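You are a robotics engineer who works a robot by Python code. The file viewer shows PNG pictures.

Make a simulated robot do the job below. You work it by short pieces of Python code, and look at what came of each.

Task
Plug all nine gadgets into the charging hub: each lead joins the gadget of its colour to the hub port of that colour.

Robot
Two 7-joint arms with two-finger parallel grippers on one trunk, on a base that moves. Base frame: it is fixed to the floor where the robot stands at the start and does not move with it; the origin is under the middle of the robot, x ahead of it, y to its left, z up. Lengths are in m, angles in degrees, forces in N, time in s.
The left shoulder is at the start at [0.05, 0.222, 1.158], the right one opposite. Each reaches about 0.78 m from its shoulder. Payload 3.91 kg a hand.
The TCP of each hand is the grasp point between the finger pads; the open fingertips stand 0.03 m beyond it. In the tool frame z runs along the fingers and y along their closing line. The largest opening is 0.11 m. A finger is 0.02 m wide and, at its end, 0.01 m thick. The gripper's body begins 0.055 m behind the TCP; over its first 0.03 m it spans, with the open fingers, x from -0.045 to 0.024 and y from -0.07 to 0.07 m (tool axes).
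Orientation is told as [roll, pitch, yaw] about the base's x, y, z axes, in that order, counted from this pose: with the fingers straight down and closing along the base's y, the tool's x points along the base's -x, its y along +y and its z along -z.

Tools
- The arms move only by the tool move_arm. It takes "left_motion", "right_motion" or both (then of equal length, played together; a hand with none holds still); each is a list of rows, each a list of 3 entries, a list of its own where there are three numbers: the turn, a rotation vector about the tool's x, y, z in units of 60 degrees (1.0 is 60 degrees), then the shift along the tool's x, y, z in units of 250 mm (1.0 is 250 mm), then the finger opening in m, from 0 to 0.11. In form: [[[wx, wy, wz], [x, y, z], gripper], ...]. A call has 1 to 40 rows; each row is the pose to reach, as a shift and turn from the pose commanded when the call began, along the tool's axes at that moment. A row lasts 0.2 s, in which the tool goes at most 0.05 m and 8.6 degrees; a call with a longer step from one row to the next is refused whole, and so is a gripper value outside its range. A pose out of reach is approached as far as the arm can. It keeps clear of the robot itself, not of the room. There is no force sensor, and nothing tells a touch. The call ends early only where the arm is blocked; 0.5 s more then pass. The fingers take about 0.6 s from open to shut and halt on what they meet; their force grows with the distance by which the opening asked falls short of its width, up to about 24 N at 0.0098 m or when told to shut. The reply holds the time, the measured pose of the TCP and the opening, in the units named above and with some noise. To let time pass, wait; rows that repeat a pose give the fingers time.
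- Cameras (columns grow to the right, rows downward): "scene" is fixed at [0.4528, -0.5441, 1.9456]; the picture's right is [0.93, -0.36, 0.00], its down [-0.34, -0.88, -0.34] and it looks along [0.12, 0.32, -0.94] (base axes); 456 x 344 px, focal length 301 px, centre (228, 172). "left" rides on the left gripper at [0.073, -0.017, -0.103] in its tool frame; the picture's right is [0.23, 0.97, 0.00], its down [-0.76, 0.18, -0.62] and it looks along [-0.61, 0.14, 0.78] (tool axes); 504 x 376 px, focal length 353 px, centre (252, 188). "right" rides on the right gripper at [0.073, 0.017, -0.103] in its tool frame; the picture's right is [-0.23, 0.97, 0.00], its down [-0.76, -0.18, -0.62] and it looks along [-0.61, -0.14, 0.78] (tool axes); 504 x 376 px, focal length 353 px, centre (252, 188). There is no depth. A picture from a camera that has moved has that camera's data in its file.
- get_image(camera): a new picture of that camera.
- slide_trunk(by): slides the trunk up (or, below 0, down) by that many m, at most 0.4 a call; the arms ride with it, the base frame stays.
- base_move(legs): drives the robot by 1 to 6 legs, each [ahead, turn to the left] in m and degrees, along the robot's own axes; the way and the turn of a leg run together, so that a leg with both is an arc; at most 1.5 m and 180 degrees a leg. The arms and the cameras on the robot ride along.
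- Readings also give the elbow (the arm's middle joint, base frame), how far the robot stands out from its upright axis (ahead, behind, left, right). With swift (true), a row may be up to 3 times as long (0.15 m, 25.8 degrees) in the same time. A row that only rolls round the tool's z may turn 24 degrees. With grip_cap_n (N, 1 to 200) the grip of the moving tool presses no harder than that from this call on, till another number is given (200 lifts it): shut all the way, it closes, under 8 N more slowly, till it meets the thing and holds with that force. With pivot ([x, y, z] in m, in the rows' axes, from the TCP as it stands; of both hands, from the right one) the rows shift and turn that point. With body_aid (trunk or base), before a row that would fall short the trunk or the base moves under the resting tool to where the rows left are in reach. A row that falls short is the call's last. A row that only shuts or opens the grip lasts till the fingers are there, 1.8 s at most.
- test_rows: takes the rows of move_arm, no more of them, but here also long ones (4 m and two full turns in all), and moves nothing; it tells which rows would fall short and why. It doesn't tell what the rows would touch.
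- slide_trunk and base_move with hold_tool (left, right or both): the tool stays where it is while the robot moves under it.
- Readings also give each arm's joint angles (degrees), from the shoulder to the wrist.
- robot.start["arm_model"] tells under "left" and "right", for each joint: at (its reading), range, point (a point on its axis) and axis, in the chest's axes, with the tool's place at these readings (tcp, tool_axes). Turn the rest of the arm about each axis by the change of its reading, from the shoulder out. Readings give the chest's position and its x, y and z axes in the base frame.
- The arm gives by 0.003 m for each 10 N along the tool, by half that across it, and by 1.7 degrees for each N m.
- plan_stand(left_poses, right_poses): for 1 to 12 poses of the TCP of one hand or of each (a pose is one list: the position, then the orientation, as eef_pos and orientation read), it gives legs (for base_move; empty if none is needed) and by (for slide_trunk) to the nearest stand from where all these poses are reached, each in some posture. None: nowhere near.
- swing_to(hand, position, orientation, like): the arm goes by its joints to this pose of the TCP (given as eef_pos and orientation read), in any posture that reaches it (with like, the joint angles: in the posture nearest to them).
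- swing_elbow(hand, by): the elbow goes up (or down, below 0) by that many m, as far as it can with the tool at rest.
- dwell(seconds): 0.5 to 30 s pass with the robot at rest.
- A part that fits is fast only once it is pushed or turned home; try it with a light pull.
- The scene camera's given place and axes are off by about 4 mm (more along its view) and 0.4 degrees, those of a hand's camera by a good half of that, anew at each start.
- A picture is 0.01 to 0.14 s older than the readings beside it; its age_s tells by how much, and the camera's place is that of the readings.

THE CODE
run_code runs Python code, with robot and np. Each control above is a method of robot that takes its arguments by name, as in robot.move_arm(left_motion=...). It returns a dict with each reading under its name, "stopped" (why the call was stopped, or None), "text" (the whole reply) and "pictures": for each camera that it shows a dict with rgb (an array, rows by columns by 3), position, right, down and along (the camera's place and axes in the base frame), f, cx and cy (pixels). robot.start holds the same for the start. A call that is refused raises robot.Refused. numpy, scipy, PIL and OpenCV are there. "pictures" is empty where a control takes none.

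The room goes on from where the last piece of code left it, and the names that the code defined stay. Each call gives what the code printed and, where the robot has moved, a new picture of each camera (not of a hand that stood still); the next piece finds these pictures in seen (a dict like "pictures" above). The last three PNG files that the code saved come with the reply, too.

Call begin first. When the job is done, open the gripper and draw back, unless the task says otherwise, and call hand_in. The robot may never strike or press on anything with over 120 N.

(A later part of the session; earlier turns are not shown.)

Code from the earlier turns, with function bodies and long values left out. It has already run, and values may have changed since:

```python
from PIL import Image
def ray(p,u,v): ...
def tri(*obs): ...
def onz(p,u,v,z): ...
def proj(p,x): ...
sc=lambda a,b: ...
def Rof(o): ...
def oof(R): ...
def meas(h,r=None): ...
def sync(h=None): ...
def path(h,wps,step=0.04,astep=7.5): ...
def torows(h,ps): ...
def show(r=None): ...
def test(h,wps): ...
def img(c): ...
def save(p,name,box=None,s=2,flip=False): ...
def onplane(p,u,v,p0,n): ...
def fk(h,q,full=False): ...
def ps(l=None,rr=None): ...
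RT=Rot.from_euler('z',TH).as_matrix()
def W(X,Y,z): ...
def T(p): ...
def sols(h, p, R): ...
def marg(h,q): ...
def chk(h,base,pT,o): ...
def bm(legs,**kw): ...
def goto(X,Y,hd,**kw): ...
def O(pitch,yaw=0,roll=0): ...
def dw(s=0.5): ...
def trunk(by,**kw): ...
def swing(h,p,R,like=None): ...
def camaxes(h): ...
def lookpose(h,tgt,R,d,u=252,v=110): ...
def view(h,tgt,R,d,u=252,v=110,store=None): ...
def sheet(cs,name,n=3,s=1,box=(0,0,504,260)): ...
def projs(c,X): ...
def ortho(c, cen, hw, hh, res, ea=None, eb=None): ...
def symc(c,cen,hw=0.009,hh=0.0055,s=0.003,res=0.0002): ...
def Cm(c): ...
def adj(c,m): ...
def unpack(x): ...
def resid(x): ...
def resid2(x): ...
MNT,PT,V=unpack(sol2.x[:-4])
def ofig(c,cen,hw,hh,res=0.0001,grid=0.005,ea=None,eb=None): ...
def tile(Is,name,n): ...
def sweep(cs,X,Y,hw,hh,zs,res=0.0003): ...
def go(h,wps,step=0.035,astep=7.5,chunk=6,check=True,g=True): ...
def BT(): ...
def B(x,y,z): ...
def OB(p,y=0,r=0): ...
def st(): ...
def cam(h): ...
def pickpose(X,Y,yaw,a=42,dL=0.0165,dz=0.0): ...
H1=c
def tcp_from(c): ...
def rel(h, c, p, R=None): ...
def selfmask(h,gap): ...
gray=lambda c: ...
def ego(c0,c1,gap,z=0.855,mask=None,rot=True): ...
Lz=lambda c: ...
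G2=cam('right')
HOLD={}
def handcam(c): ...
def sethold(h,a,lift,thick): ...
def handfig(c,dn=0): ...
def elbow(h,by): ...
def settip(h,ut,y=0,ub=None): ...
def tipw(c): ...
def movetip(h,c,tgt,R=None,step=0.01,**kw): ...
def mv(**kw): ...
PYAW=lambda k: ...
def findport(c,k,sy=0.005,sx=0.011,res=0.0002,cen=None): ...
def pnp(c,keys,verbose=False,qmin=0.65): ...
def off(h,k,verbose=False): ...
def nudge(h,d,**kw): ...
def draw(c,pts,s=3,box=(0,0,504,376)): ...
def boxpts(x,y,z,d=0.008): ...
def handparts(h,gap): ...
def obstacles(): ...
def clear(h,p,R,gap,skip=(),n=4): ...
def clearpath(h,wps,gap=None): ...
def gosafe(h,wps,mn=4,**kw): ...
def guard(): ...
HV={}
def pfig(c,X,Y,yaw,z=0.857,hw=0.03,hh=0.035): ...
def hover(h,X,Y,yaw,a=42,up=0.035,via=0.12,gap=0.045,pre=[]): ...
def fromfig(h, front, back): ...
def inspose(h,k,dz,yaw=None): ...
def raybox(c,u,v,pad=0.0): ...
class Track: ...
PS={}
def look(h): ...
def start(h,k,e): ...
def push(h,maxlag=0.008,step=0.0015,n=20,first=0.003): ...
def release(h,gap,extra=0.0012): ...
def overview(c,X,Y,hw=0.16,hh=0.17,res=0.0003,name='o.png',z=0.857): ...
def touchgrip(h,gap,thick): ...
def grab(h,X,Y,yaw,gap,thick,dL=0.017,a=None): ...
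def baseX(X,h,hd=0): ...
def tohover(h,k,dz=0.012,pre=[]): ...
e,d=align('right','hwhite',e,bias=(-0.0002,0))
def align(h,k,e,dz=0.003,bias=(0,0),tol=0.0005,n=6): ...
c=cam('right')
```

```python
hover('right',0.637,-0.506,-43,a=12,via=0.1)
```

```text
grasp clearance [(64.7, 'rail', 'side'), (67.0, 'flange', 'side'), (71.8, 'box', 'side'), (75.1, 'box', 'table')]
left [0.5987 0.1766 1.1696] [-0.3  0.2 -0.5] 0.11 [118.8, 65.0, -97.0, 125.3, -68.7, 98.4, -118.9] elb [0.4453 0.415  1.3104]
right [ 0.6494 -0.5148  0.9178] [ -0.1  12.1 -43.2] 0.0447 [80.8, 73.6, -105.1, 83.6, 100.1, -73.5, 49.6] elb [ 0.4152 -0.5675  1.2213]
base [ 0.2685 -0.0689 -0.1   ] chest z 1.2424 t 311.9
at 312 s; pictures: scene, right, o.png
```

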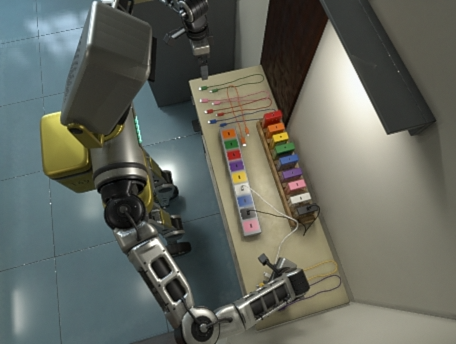

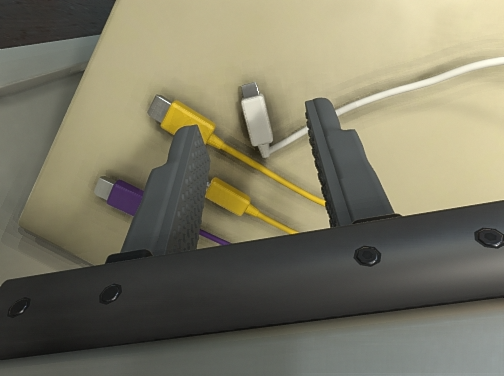

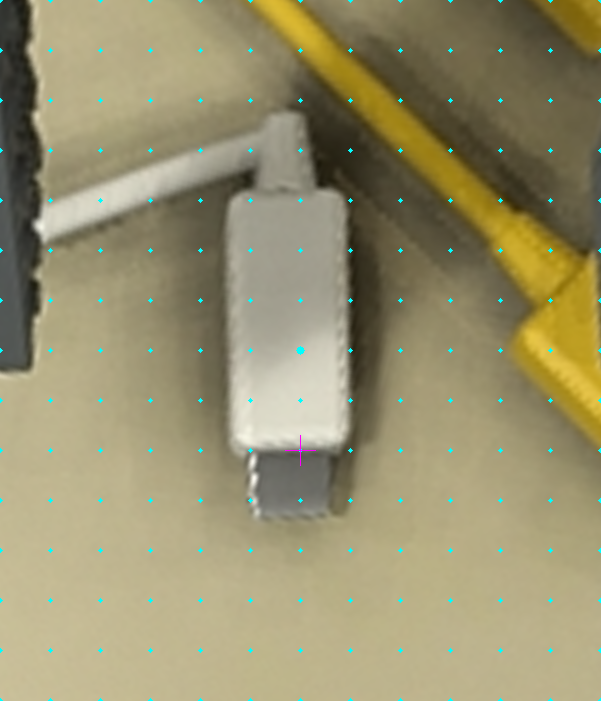

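```python
def place(h,X,Y,yaw,dL,gap,via=[],up=0.03):
    p,R=pickpose(X,Y,yaw,HOLD[h]['a'],dL)
    gosafe(h,via+[(p+[0,0,up],R)],step=0.02,astep=5);dw();c=cam(h);pc,Rc=rel(h,c,p,R)
    go(h,[(pc+[0,0,0.006],Rc),(pc+[0,0,0.0003],Rc)],step=0.008);dw();mv(**{h:[(None,None,gap)]});dw()
    go(h,[(pc+[0,0,0.035],Rc)],step=0.012);dw();c=cam(h);HV[h]=dict(c=c,X=X,Y=Y,yaw=yaw,a=HOLD[h]['a']);Image.fromarray(pfig(c,X,Y,yaw)).save('o.png')
grab('right',*fromfig('right',(290,450),(286,190)),0.018,0.0065,dL=0.018)
place('right',0.598,-0.472,18,0.018,0.03)
```

```text
[  0.6377  -0.5053 -42.1186] [(64.3, 'rail', 'side'), (67.2, 'flange', 'side'), (72.0, 'box', 'side'), (75.1, 'box', 'table')]
descent [853.4 853.4 852.4 851.6 850.1 849.8 849.8 849.4 849.5 849.7] 38
gap 0.0112 lift 0.00028075791601944733 a 12.039983493358807 ori [ -0.0202  12.0388 -48.0198]
gap 0.0111
at 330 s; pictures: scene, right, o.png
```

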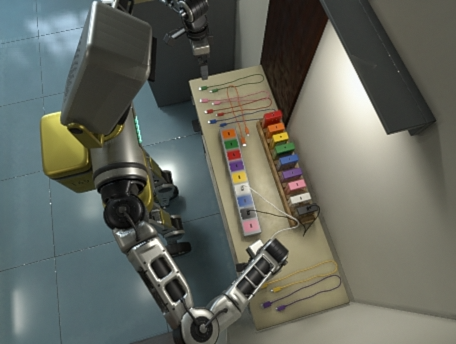

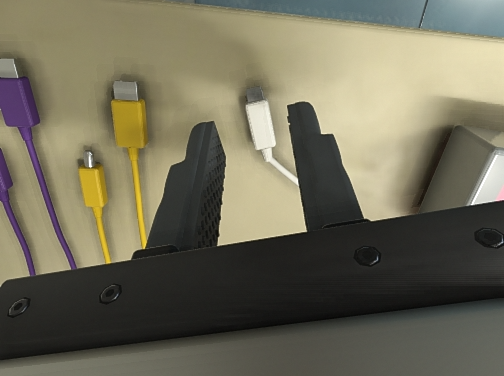

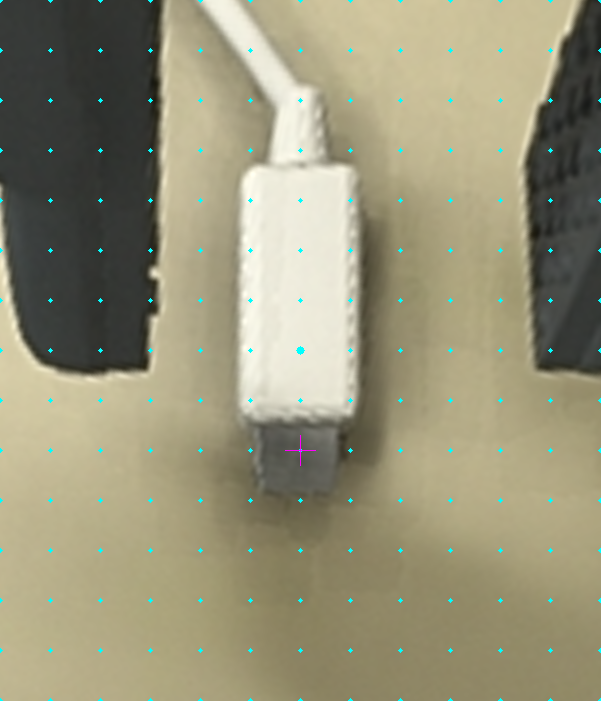

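```python
X,Y,yw=fromfig('right',(298,422),(300,166));hover('right',X,Y,yw,via=0.05)
```

```text
grasp clearance [(14.6, 'rail', 'hub'), (34.5, 'flange', 'gblack'), (34.8, 'box', 'hub'), (38.4, 'box', 'table')]
left [0.5996 0.1776 1.1695] [-0.3  0.2 -0.5] 0.11 [118.8, 65.0, -97.0, 125.3, -68.7, 98.5, -118.9] elb [0.4507 0.4171 1.3095]
right [ 0.6297 -0.4615  0.9156] [-0.1 41.8 17.5] 0.0453 [80.6, 50.7, -112.5, 74.4, 96.6, -101.4, 5.9] elb [ 0.5143 -0.5068  1.2026]
base [ 0.2685 -0.0689 -0.1   ] chest z 1.2415 t 331.8
at 332 s; pictures: scene, right, o.png
```

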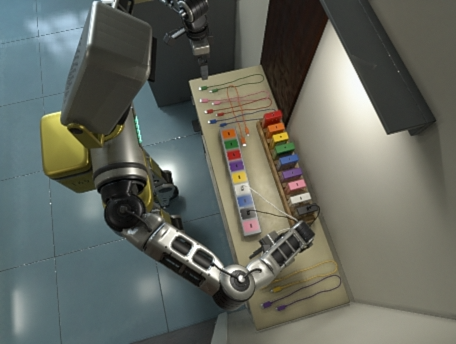

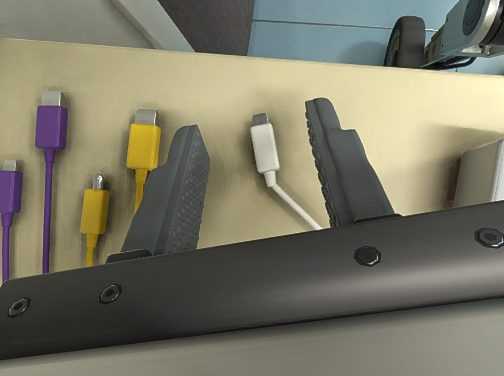

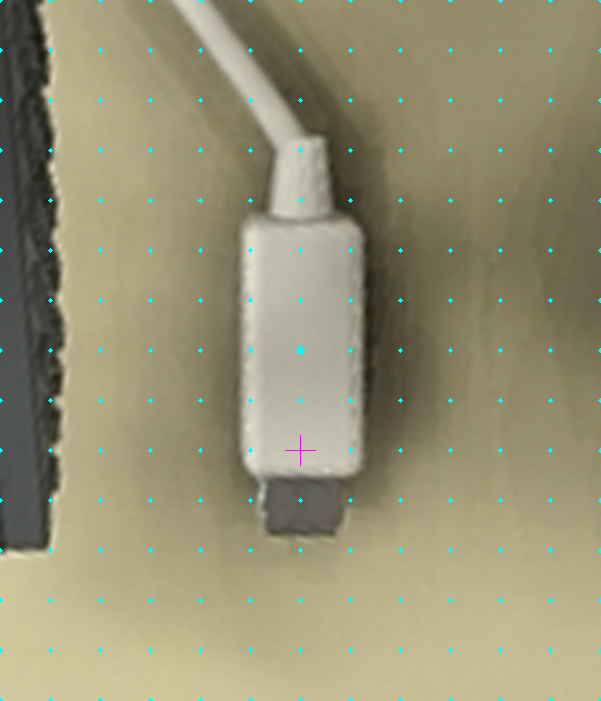

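```python
c=HV['right']['c'];print(T(c['position']),T(G2['position']),T(H1['position']))
tile([ofig(c,W(0.655,-0.62,0.857),0.02,0.025),ofig(c,W(0.658,-0.562,0.857),0.02,0.025),ofig(c,W(0.617,-0.537,0.857),0.02,0.025),ofig(c,W(0.612,-0.598,0.857),0.02,0.025),
      ofig(G2,W(0.665,-0.502,0.857),0.02,0.025),ofig(G2,W(0.658,-0.562,0.857),0.02,0.025),ofig(G2,W(0.617,-0.537,0.857),0.02,0.025),ofig(G2,W(0.622,-0.481,0.857),0.02,0.025)],'o.png',4)
```

```text
[ 0.6374 -0.4426  1.045 ] [ 0.6528 -0.3988  1.0385] [ 0.6515 -0.4004  1.038 ]
at 332 s; pictures: o.png
```

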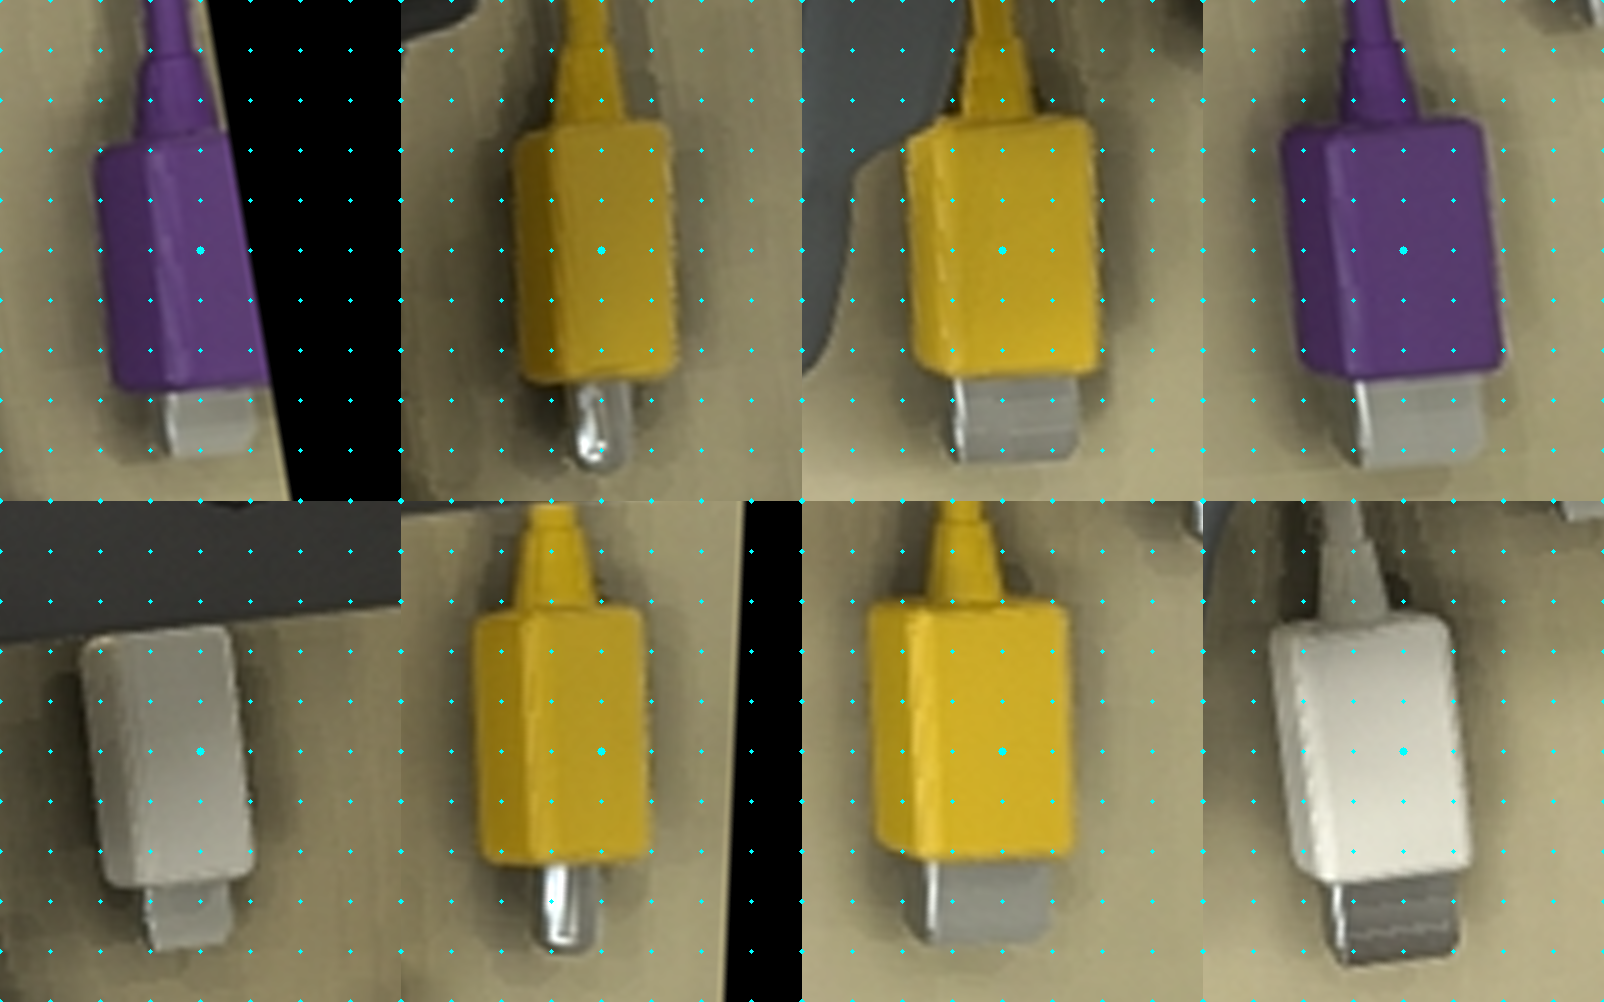

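```python
TK=0.0078
grab('right',*fromfig('right',(303,477),(303,217)),0.020,TK,dL=0.0175)
```

```text
[ 0.5981 -0.472  17.5524] [(15.0, 'rail', 'hub'), (34.9, 'box', 'hub'), (35.8, 'flange', 'gblack'), (38.4, 'box', 'table')]
descent [852.2 852.3 851.5 851.1 850.6 850.1 850.  849.9] 54
gap 0.0111 lift 0 a 42.21466092725156 ori [ 0.2681 42.2132 11.8735]
gap 0.0111
at 340 s; pictures: scene, right, o.png
```

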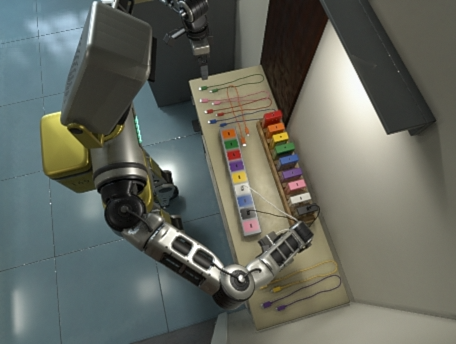

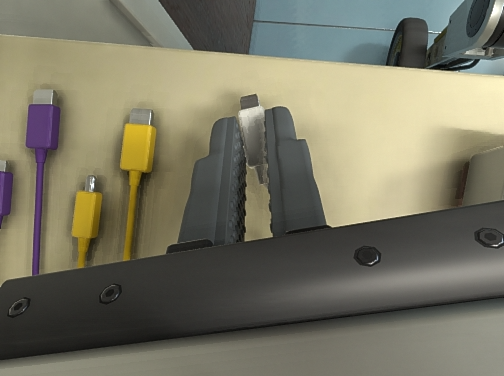

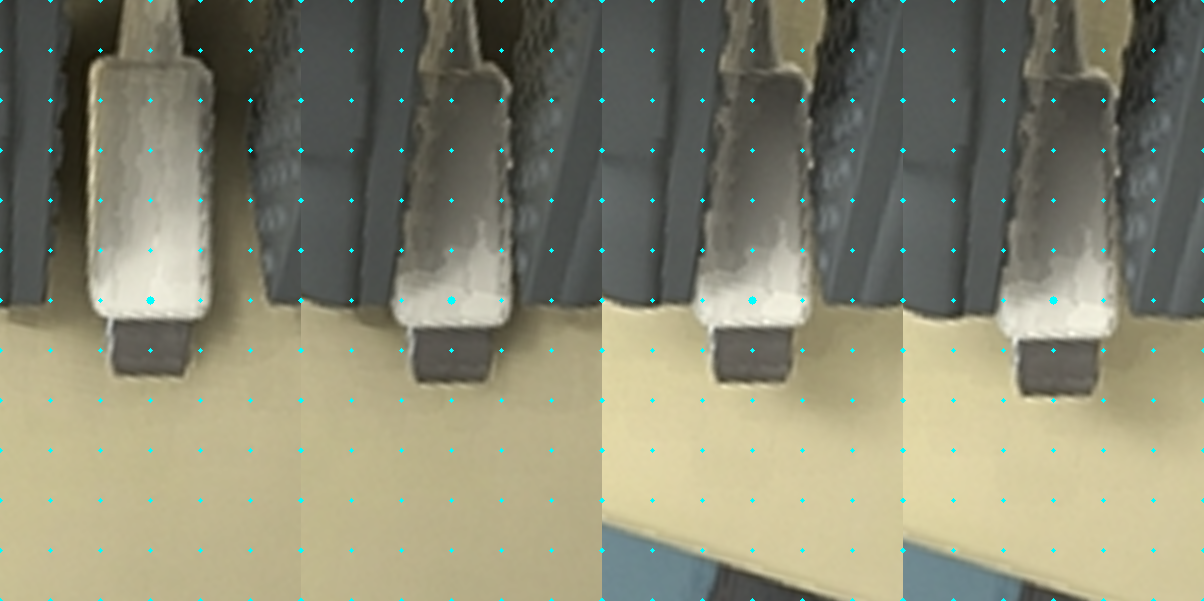

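```python
settip('right',0.0243,-0.00045,0.0176)
e=tohover('right','gwhite',pre=[(W(0.64,-0.44,1.02),O(28,10)),(W(0.68,-0.31,1.06),O(-15,0)),(W(0.74,-0.30,1.05),O(-42,0))])
e,d=align('right','gwhite',e)
save(e,'r.png',(60,0,480,200),3.5,True)
```

```text
seated clearance [(1.1, 'fing', 'gwhite'), (5.7, 'fing', 'gpink'), (6.4, 'fing', 'gblack'), (14.8, 'fing', 'pluggblack')]
gpurple [1.4 1.5 0. ] 0.86
gpink [1.5 1.2 0. ] 0.96
gwhite [1.2 0.8 0. ] 0.92
  tip [ 0.02  0.63 14.11] ori [ -0.1 -47.8  -0.4] [('gpurple', 0.05), ('gpink', 0.13), ('gwhite', 0.06)]
left [0.5996 0.1776 1.1695] [-0.3  0.2 -0.5] 0.11 [118.9, 65.0, -97.1, 125.3, -68.7, 98.4, -118.9] elb [0.4462 0.4174 1.3074]
right [ 0.7967 -0.2984  0.9966] [  0.1 -47.8  -0.6] 0.0111 [82.4, 55.3, -104.7, 112.1, 27.3, -55.9, 83.0] elb [ 0.4984 -0.5262  1.2143]
base [ 0.2685 -0.0689 -0.1   ] chest z 1.2438 t 345.0
  tip [ 0.93 -0.89  3.59] ori [ -0.1 -47.7   0.1] [('gpurple', 0.05), ('gpink', 0.07), ('gwhite', 0.05)]
  tip [0.32 0.53 3.56] ori [ -0.1 -47.7   0.1] [('gpurple', 0.06), ('gpink', 0.1), ('gwhite', 0.06)]
  tip [0.33 0.39 3.6 ] ori [ -0.1 -47.7   0.1] [('gpurple', 0.06), ('gpink', 0.09), ('gwhite', 0.06)]
  tip [ 0.21 -0.61  2.53] ori [ -0.1 -47.9   0.1] [('gpurple', 0.09), ('gpink', 0.22), ('gwhite', 0.1)]
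  tip [ 0.21 -0.5   2.63] ori [ -0.1 -47.9   0.1] [('gpurple', 0.09), ('gpink', 0.18), ('gwhite', 0.09)]
  tip [0.12 0.46 2.7 ] ori [ -0.1 -47.7   0. ] [('gpurple', 0.04), ('gpink', 0.03), ('gwhite', 0.05)]
at 351 s; pictures: scene, right, o.png, r.png
```

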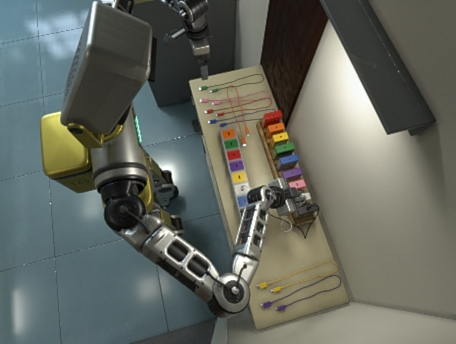

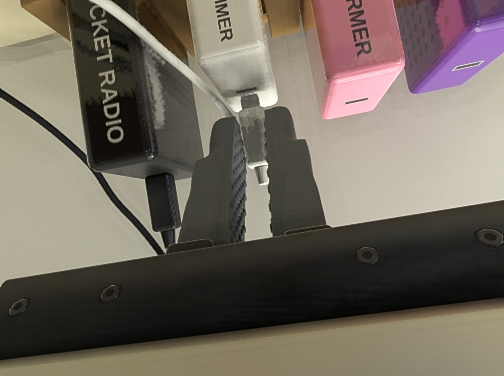

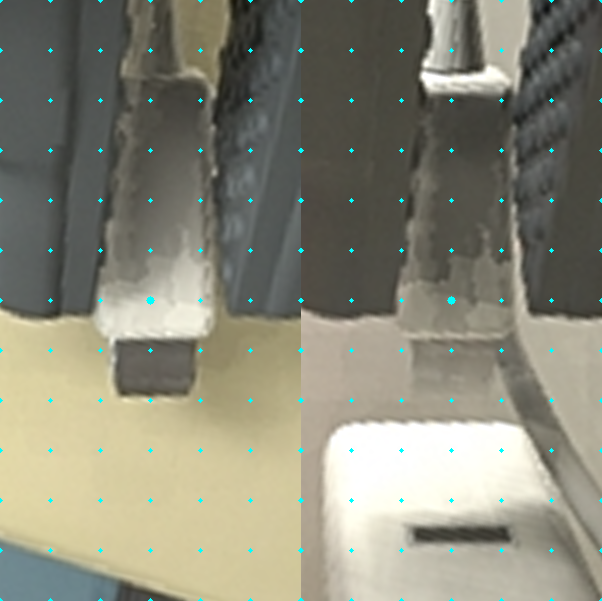

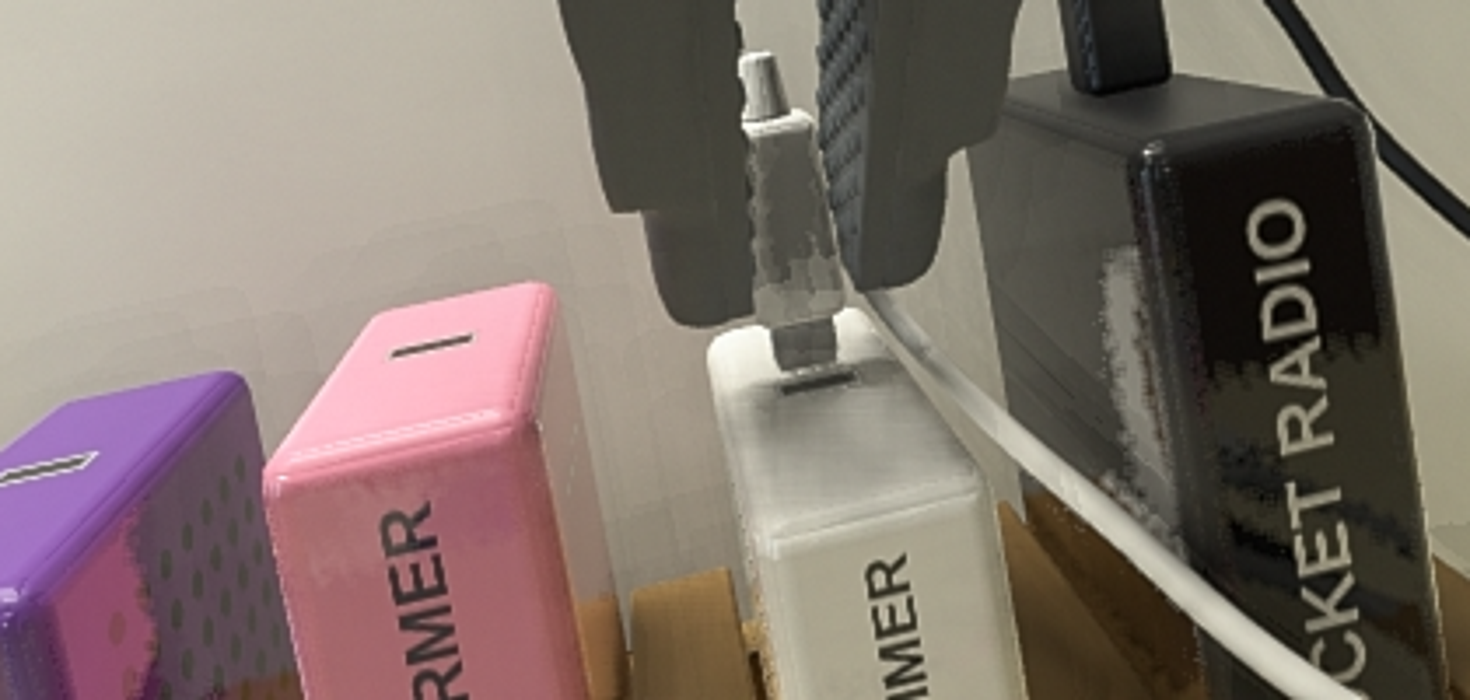

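```python
start('right','gwhite',e);push('right',0.0085,step=0.0012)
```

```text
cmd -0.3 tip [-0.11  0.34  0.97] ori [ -0.2 -47.7   0. ] 128
  cmd -1.5 tip [-0.17  0.42  0.53] ori [ -0.1 -47.7   0. ] 138
  cmd -2.7 tip [-0.13  0.48 -0.18] ori [ -0.  -47.7  -0. ] 110
  cmd -3.9 tip [-0.12  0.5  -0.72] ori [ -0.1 -47.7  -0. ] 124
  cmd -5.1 tip [-0.08  0.6  -0.93] ori [ -0.1 -48.1   0.1] 76
lag 4.2
at 353 s; pictures: scene, right, r.png
```

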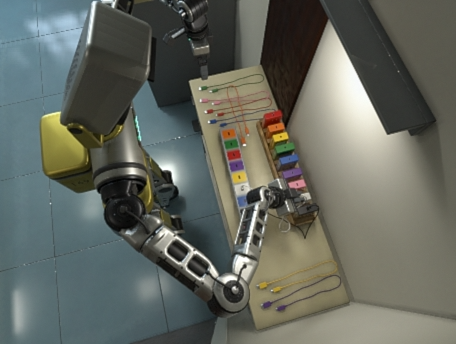

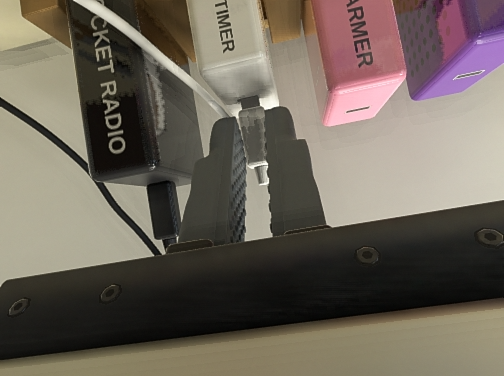

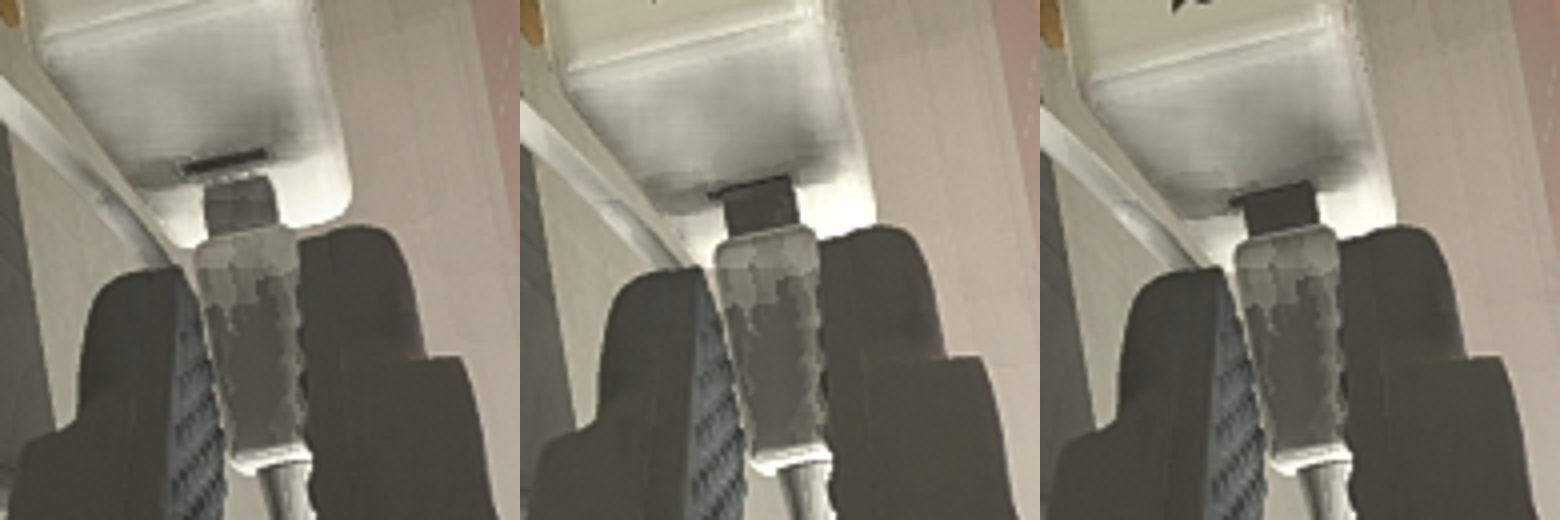

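```python
def shift(h,d):
    nudge(h,d);PS[h]['zc']+=d[2];return look(h)
shift('right',[0,-0.0008,0.0012]);shift('right',[0,0,-0.0012]);shift('right',[0,0,-0.0012])
if PS['right']['d'][2]<-0.0012: push('right',0.0085,step=0.0012)
else: sheet(PS['right']['log'][-3:],'r.png',3,4,(190,50,320,180))
```

```text
cmd -3.9 tip [-0.12  0.58 -1.2 ] ori [ -0.  -48.   -0.1] 109
  cmd -5.1 tip [-0.13  0.38 -1.24] ori [  0.1 -47.8  -0.1] 106
  cmd -6.3 tip [-0.13  0.36 -1.28] ori [  0.1 -47.8  -0.1] 122
  cmd -7.5 tip [-0.1   0.09 -1.89] ori [  0.1 -48.   -0.1] 99
  cmd -8.7 tip [-0.08 -0.   -2.32] ori [  0.1 -48.1  -0.1] 106
  cmd -9.9 tip [-0.01 -0.05 -2.99] ori [  0.1 -48.1  -0.1] 91
  cmd -11.1 tip [ 0.08 -0.18 -5.25] ori [  0.2 -48.2  -0.4] 88
  cmd -12.3 tip [ 0.02 -0.18 -5.97] ori [  0.2 -47.9  -0.3] 85
  cmd -13.5 tip [ 0.09 -0.19 -6.09] ori [  0.2 -48.4  -0.4] 82
  cmd -14.7 tip [ 0.09 -0.1  -6.33] ori [  0.2 -48.2  -0.3] 77
  cmd -15.9 tip [ 0.04 -0.17 -6.34] ori [  0.3 -48.4  -0.3] 82
lag 9.6
at 357 s; pictures: scene, right, r.png
```

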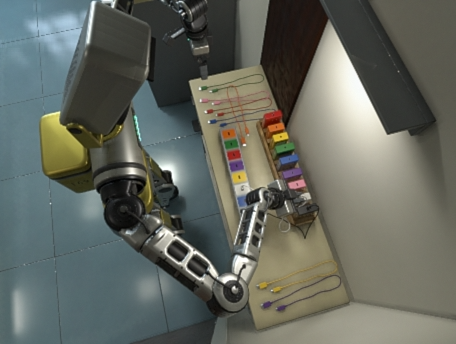

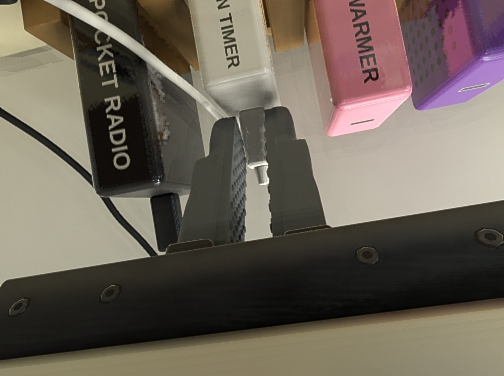

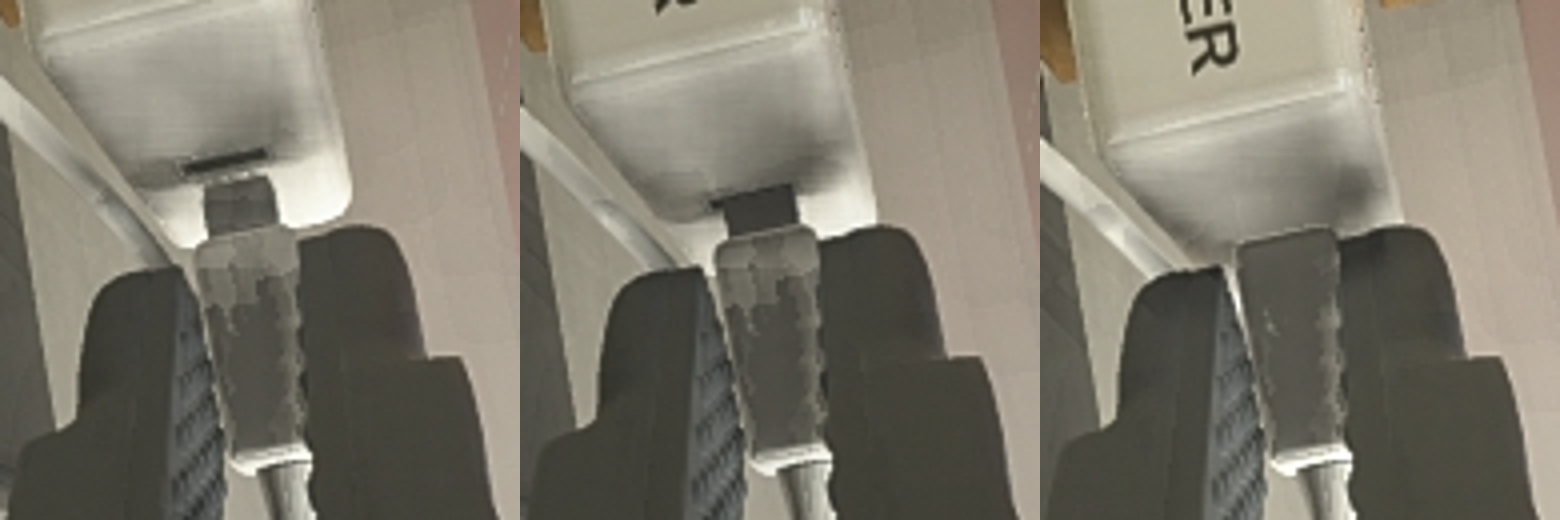

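```python
release('right',0.018,0.001)
gosafe('right',[(W(0.72,-0.31,1.08),O(-35)),(W(0.68,-0.36,1.12),O(-5),0.11)]);dw();c=cam('right');save(c,'a.png',(0,0,504,260),2.5,True)
hover('right',0.606,-0.5375,2,pre=[(W(0.66,-0.48,1.08),O(25))])
```

```text
cmd -16.9 tip [ 0.06 -0.16 -6.25] ori [ -0.1 -49.    0. ] 67
  cmd -8.5 tip [ 0.02 -0.23 -6.37] ori [  0.3 -48.   -0.3] 83
grasp clearance [(38.4, 'box', 'table'), (53.2, 'rail', 'table'), (54.2, 'rail', 'side'), (69.5, 'flange', 'wall')]
left [0.5994 0.1772 1.1686] [-0.3  0.2 -0.5] 0.11 [119.4, 64.8, -96.7, 124.8, -68.0, 99.1, -118.9] elb [0.4488 0.4177 1.3052]
right [ 0.6375 -0.5368  0.9164] [ 0.2 41.8  2.1] 0.0453 [78.1, 51.8, -110.5, 53.3, 101.1, -103.6, -2.4] elb [ 0.5115 -0.5113  1.1886]
base [ 0.2685 -0.0689 -0.1   ] chest z 1.2362 t 369.1
at 369 s; pictures: scene, right, r.png, a.png, o.png
```

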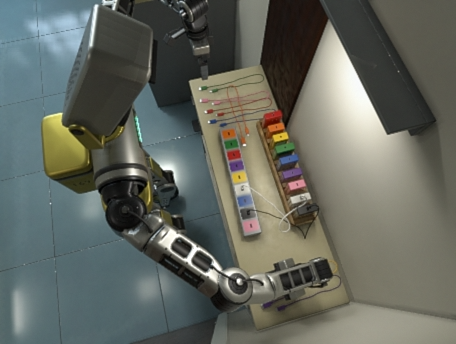

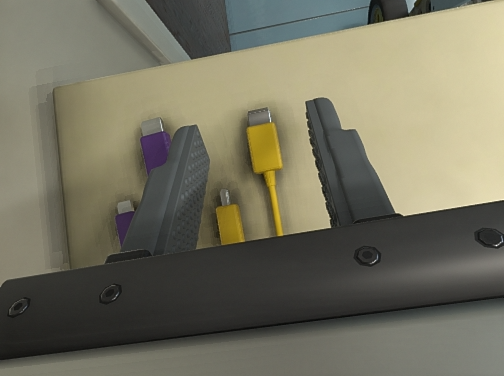

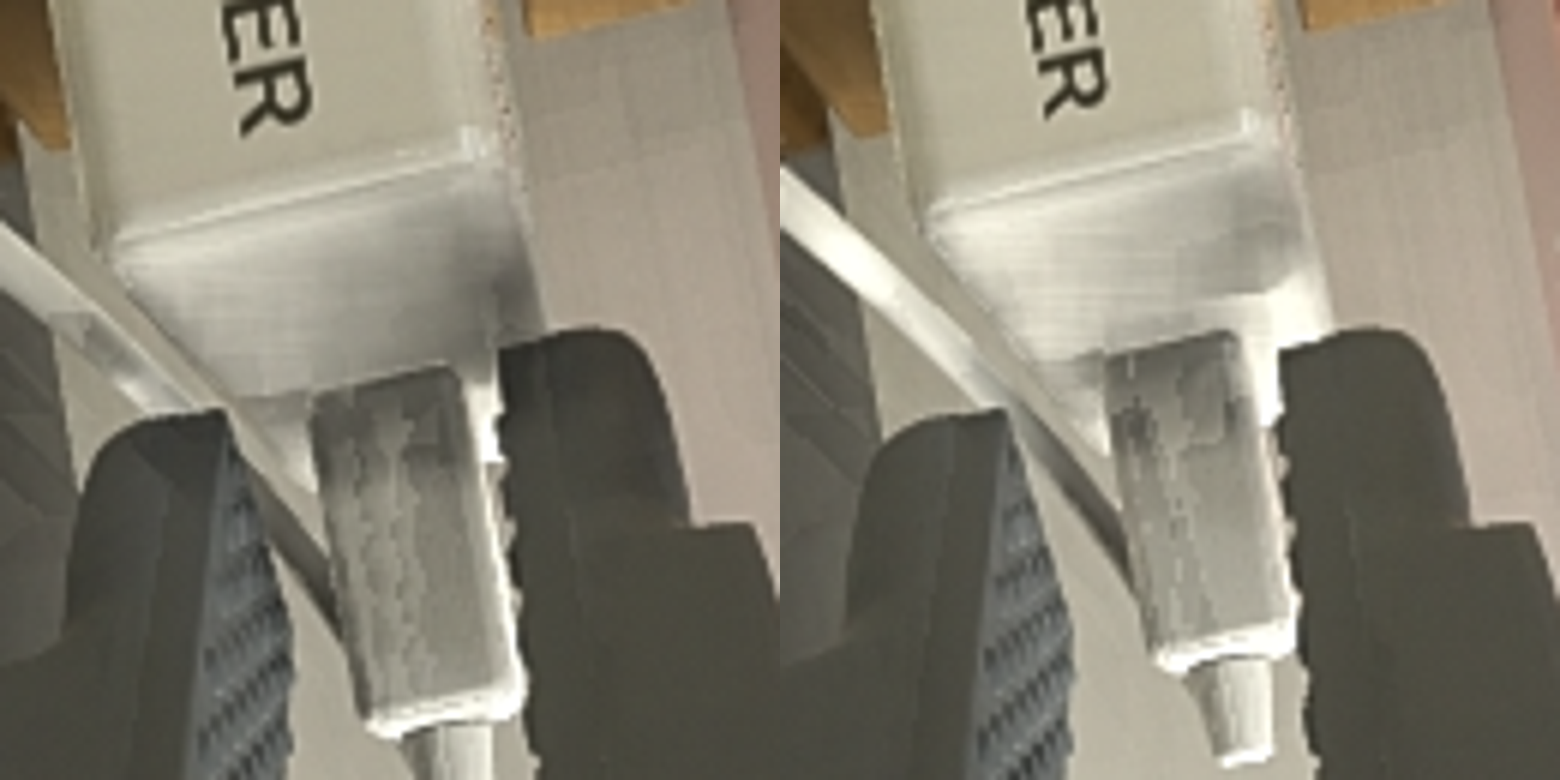

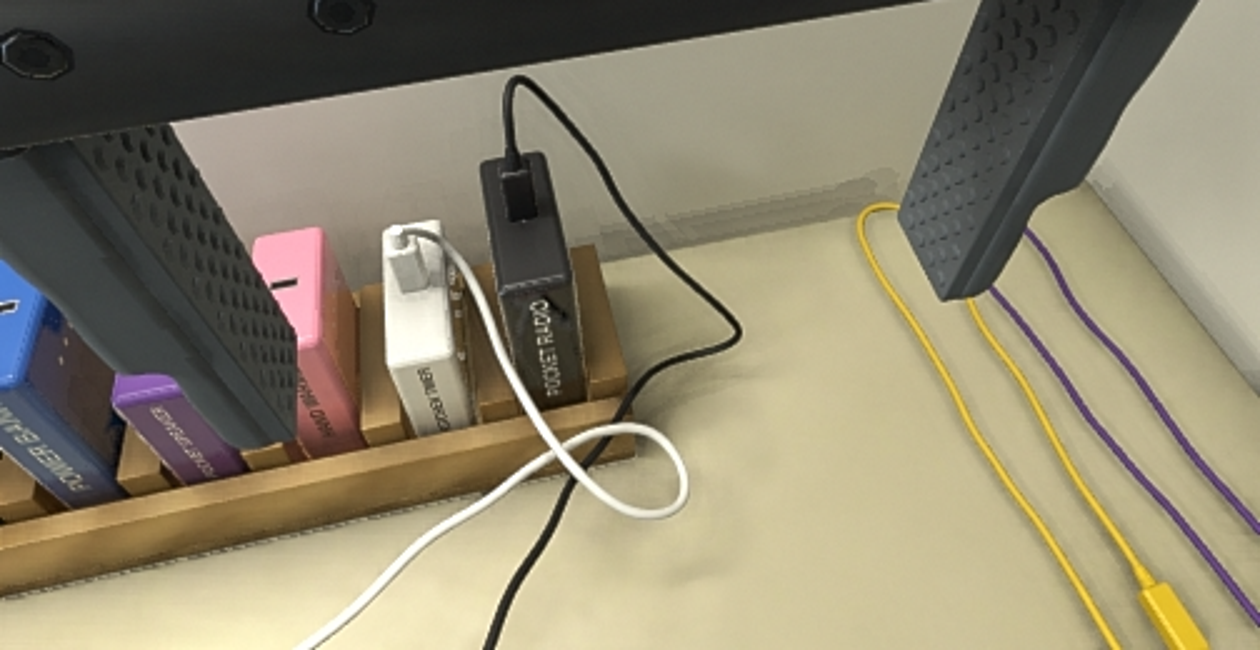

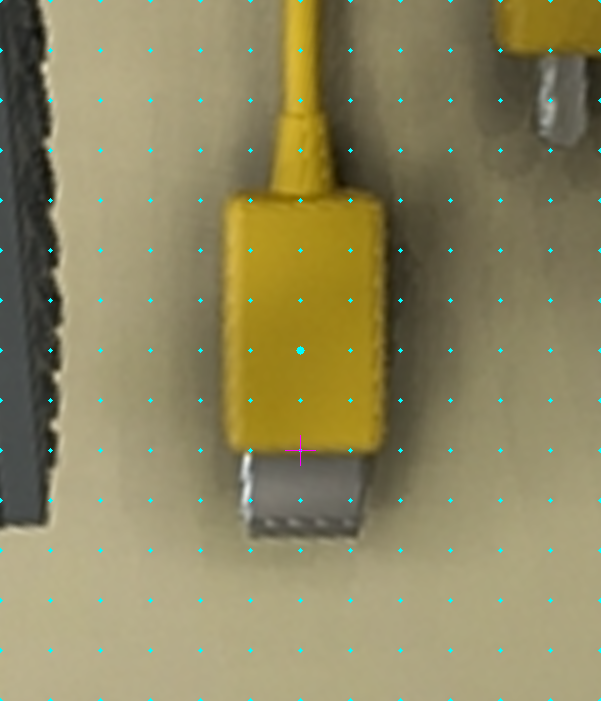

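```python
grab('right',*fromfig('right',(305,452),(304,195)),0.025,TK,dL=0.0175)
```

```text
[ 0.6058 -0.538   2.2229] [(38.4, 'box', 'table'), (53.2, 'rail', 'table'), (53.9, 'rail', 'side'), (68.7, 'flange', 'wall')]
descent [853.7 853.7 852.6 851.5 850.8 850.1 850.1 850.2] 36
gap 0.015 lift 0 a 43.29258251937585 ori [ 1.3143 43.2874 -3.8518]
gap 0.0149
at 378 s; pictures: scene, right, o.png
```

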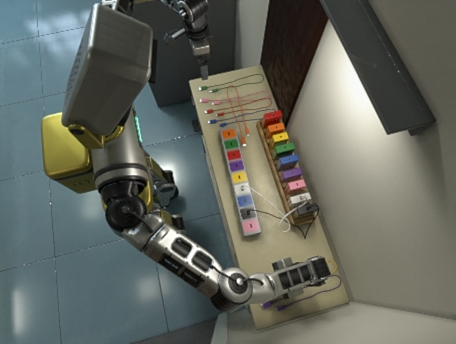

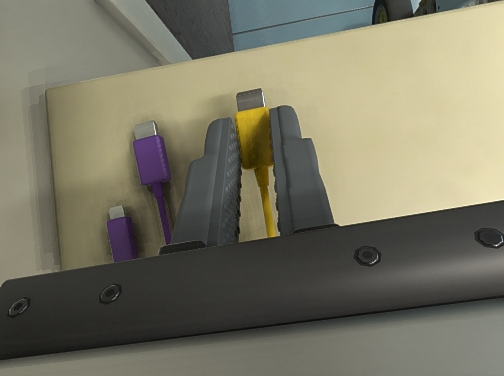

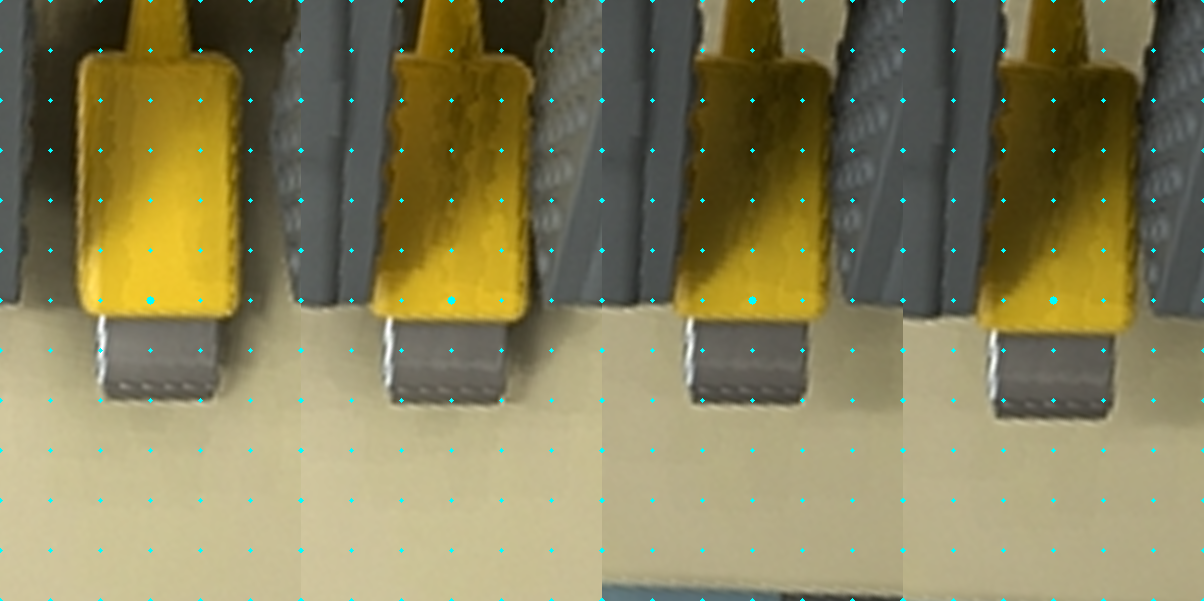

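```python
settip('right',0.0261,0.0,0.0171)
gosafe('right',[(W(0.63,-0.50,1.0),O(28,3)),(W(0.64,-0.34,1.04),O(0,0))])
baseX(0.13,'right')
e=tohover('right','hyellow',pre=[(W(0.63,-0.19,1.03),O(-30,-3))])
e,d=align('right','hyellow',e)
save(e,'r.png',(60,0,480,200),3.5,True)
```

```text
seated clearance [(3.1, 'fing', 'hub'), (12.7, 'fing', 'plughwhite'), (43.1, 'fing', 'table'), (64.7, 'rail', 'plughwhite')]
hred [2.  2.4 0. ] 0.88
hpurple [1.8 1.9 0. ] 0.9
hyellow [2.2 1.5 0. ] 0.79
hblue [1.7 0.8 0. ] 0.77
  tip [ 0.37  1.25 10.8 ] ori [  0.3 -46.5  -3.4] [('hred', 0.01), ('hpurple', 0.08), ('hyellow', 0.28), ('hblue', 0.06)]
left [0.4592 0.1781 1.1691] [-0.3  0.2 -0.5] 0.11 [120.2, 64.8, -97.7, 124.9, -67.9, 98.6, -119.1] elb [0.3097 0.4176 1.311 ]
right [ 0.6215 -0.1524  0.9416] [  0.1 -46.5  -3.3] 0.0149 [81.0, 26.8, -112.8, 108.0, 23.9, -74.1, 106.4] elb [ 0.4464 -0.4077  1.1887]
base [ 0.1274 -0.0634 -0.1   ] chest z 1.2378 t 387.3
  tip [-0.07 -0.78  3.98] ori [  0.1 -47.   -3.3] [('hred', 0.03), ('hpurple', 0.09), ('hyellow', 0.32), ('hblue', 0.06)]
  tip [-0.1 -0.8  2.8] ori [  0.1 -47.   -3.3] [('hred', 0.04), ('hpurple', 0.08), ('hyellow', 0.26), ('hblue', 0.05)]
  tip [ 0.03 -0.12  2.89] ori [  0.1 -47.   -3.3] [('hred', 0.03), ('hpurple', 0.03), ('hblue', 0.01)]
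at 391 s; pictures: scene, right, left, o.png, r.png
```

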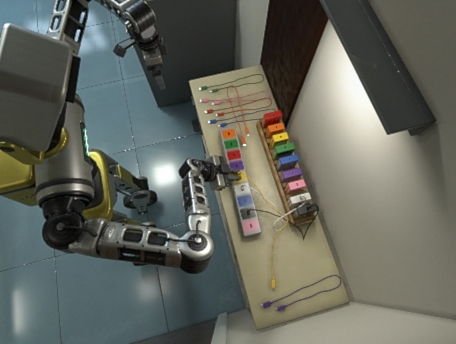

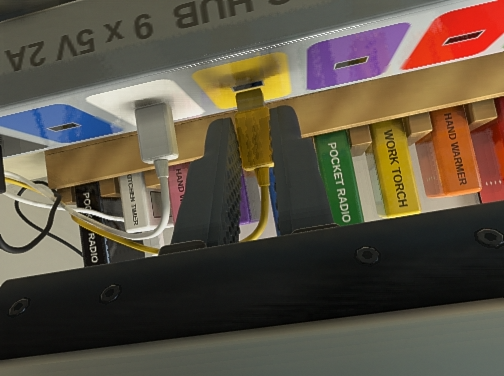

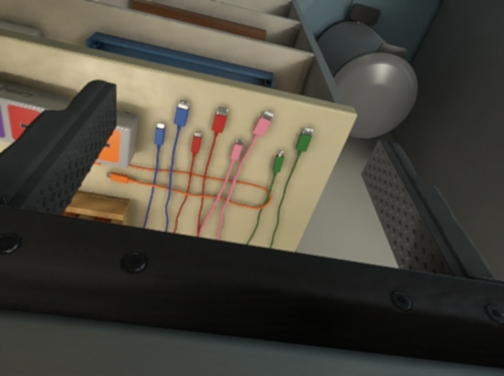

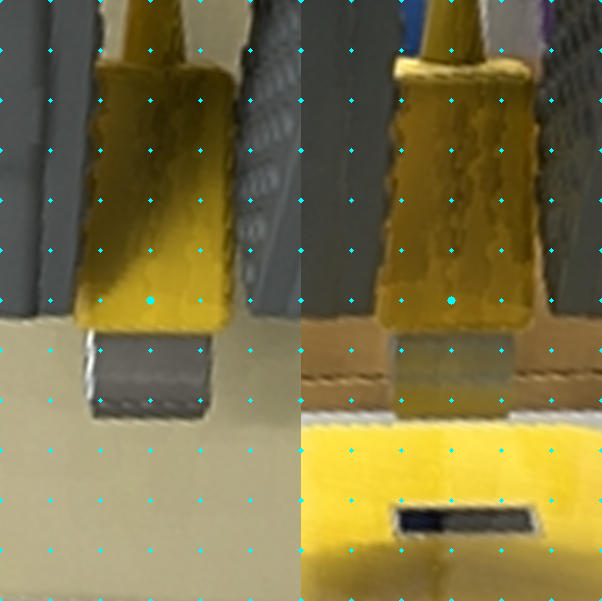

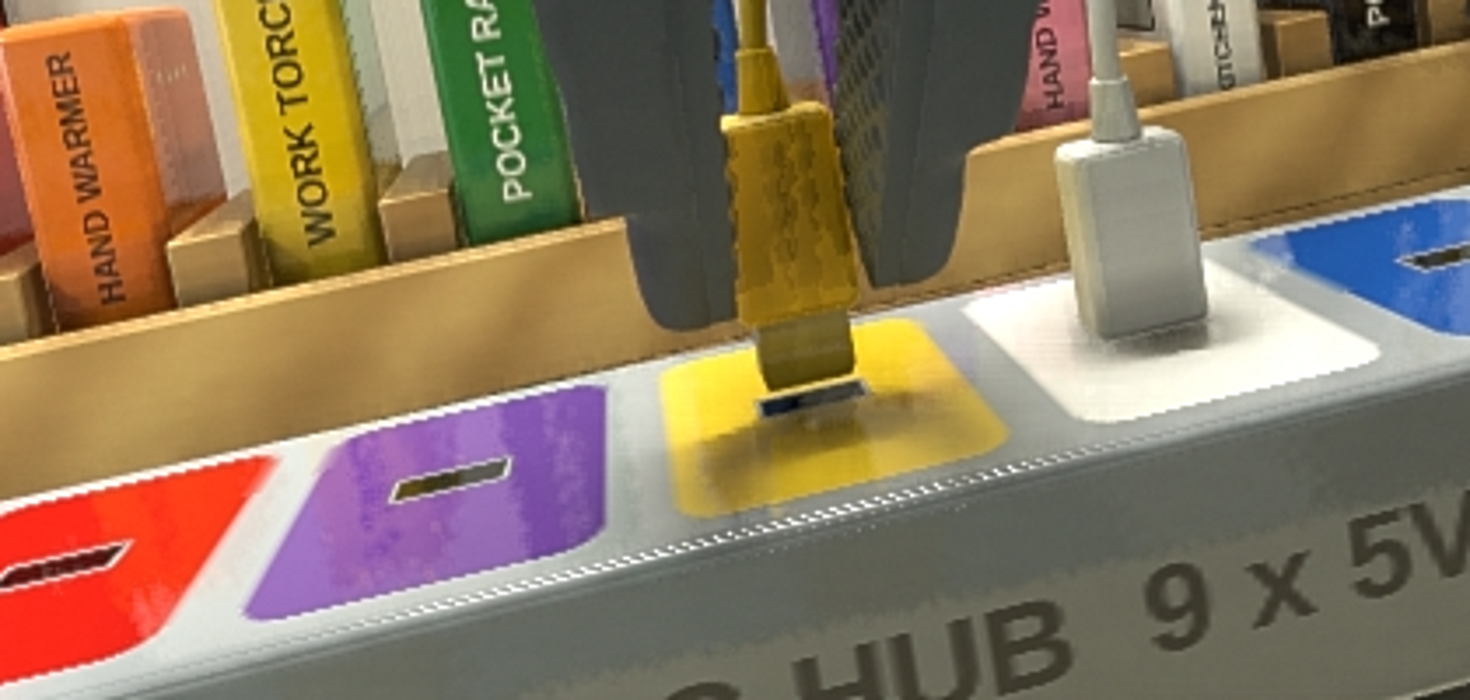

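```python
def plug(h,k,e,gap,maxlag=0.0088,step=0.0015):
    start(h,k,e);S=PS[h];depth=HOLD[h]['ut']-HOLD[h]['ub'];prev=S['d'][2]
    for i in range(20):
        s=0.0025 if (i==0 and S['d'][2]>0.002) else step
        # steer sideways toward the port's centre while still above it
        lat=-0.6*S['d'][:2] if S['d'][2]>-0.002 else np.zeros(2)
        nudge(h,[lat[0],lat[1],-s]);S['zc']-=s;d=look(h);lag=d[2]-S['zc']
        if lag>(0.0045 if d[2]>-0.0008 else maxlag): break
    ok=d[2]<-(depth-0.0008);print('depth',round(-d[2]*1e3,2),'of',round(depth*1e3,1),'lag',round(lag*1e3,1),ok)
    if ok: release(h,gap,0)
    else: sheet([S['log'][0],S['log'][len(S['log'])//2],S['log'][-1]],'r.png',3,4,(190,50,320,180))
    return ok
ok=plug('right','hyellow',e,0.025)
```

```text
cmd 0.4 tip [ 0.01 -0.31  1.56] ori [  0.1 -47.   -3.3] 136
  cmd -1.1 tip [ 0.01 -0.17 -0.55] ori [  0.1 -47.   -3.3] 120
  cmd -2.6 tip [ 0.91 -0.2  -1.19] ori [  0.2 -47.2  -3.3] 122
  cmd -4.1 tip [ 0.83 -0.1  -2.21] ori [  0.1 -47.4  -3.3] 102
  cmd -5.6 tip [ 0.93 -0.01 -2.59] ori [  0.1 -47.5  -3.3] 113
  cmd -7.1 tip [ 0.86 -0.01 -3.23] ori [  0.2 -47.6  -3.4] 95
  cmd -8.6 tip [ 0.94 -0.08 -3.87] ori [  0.1 -47.7  -3.4] 106
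  cmd -10.1 tip [ 0.9  -0.19 -4.67] ori [  0.1 -47.9  -3.3] 108
  cmd -11.6 tip [ 0.97 -0.11 -4.86] ori [  0.1 -47.9  -3.4] 102
  cmd -13.1 tip [ 0.94 -0.07 -7.39] ori [  0.1 -47.9  -3.4] 90
  cmd -14.6 tip [ 0.98  0.09 -8.65] ori [  0.1 -47.8  -3.4] 81
  cmd -16.1 tip [ 0.99 -0.1  -9.27] ori [  0.1 -47.9  -3.3] 84
  cmd -17.6 tip [ 1.15  0.1  -9.41] ori [  0.  -48.1  -3.3] 74
  cmd -19.1 tip [ 1.01 -0.04 -9.41] ori [  0.1 -48.3  -3.3] 79
depth 9.41 of 9.0 lag 9.7 True
  cmd -11.6 tip [ 0.96  0.08 -9.39] ori [ -0.1 -48.1  -3.3] 86
at 401 s; pictures: scene, right, r.png
```

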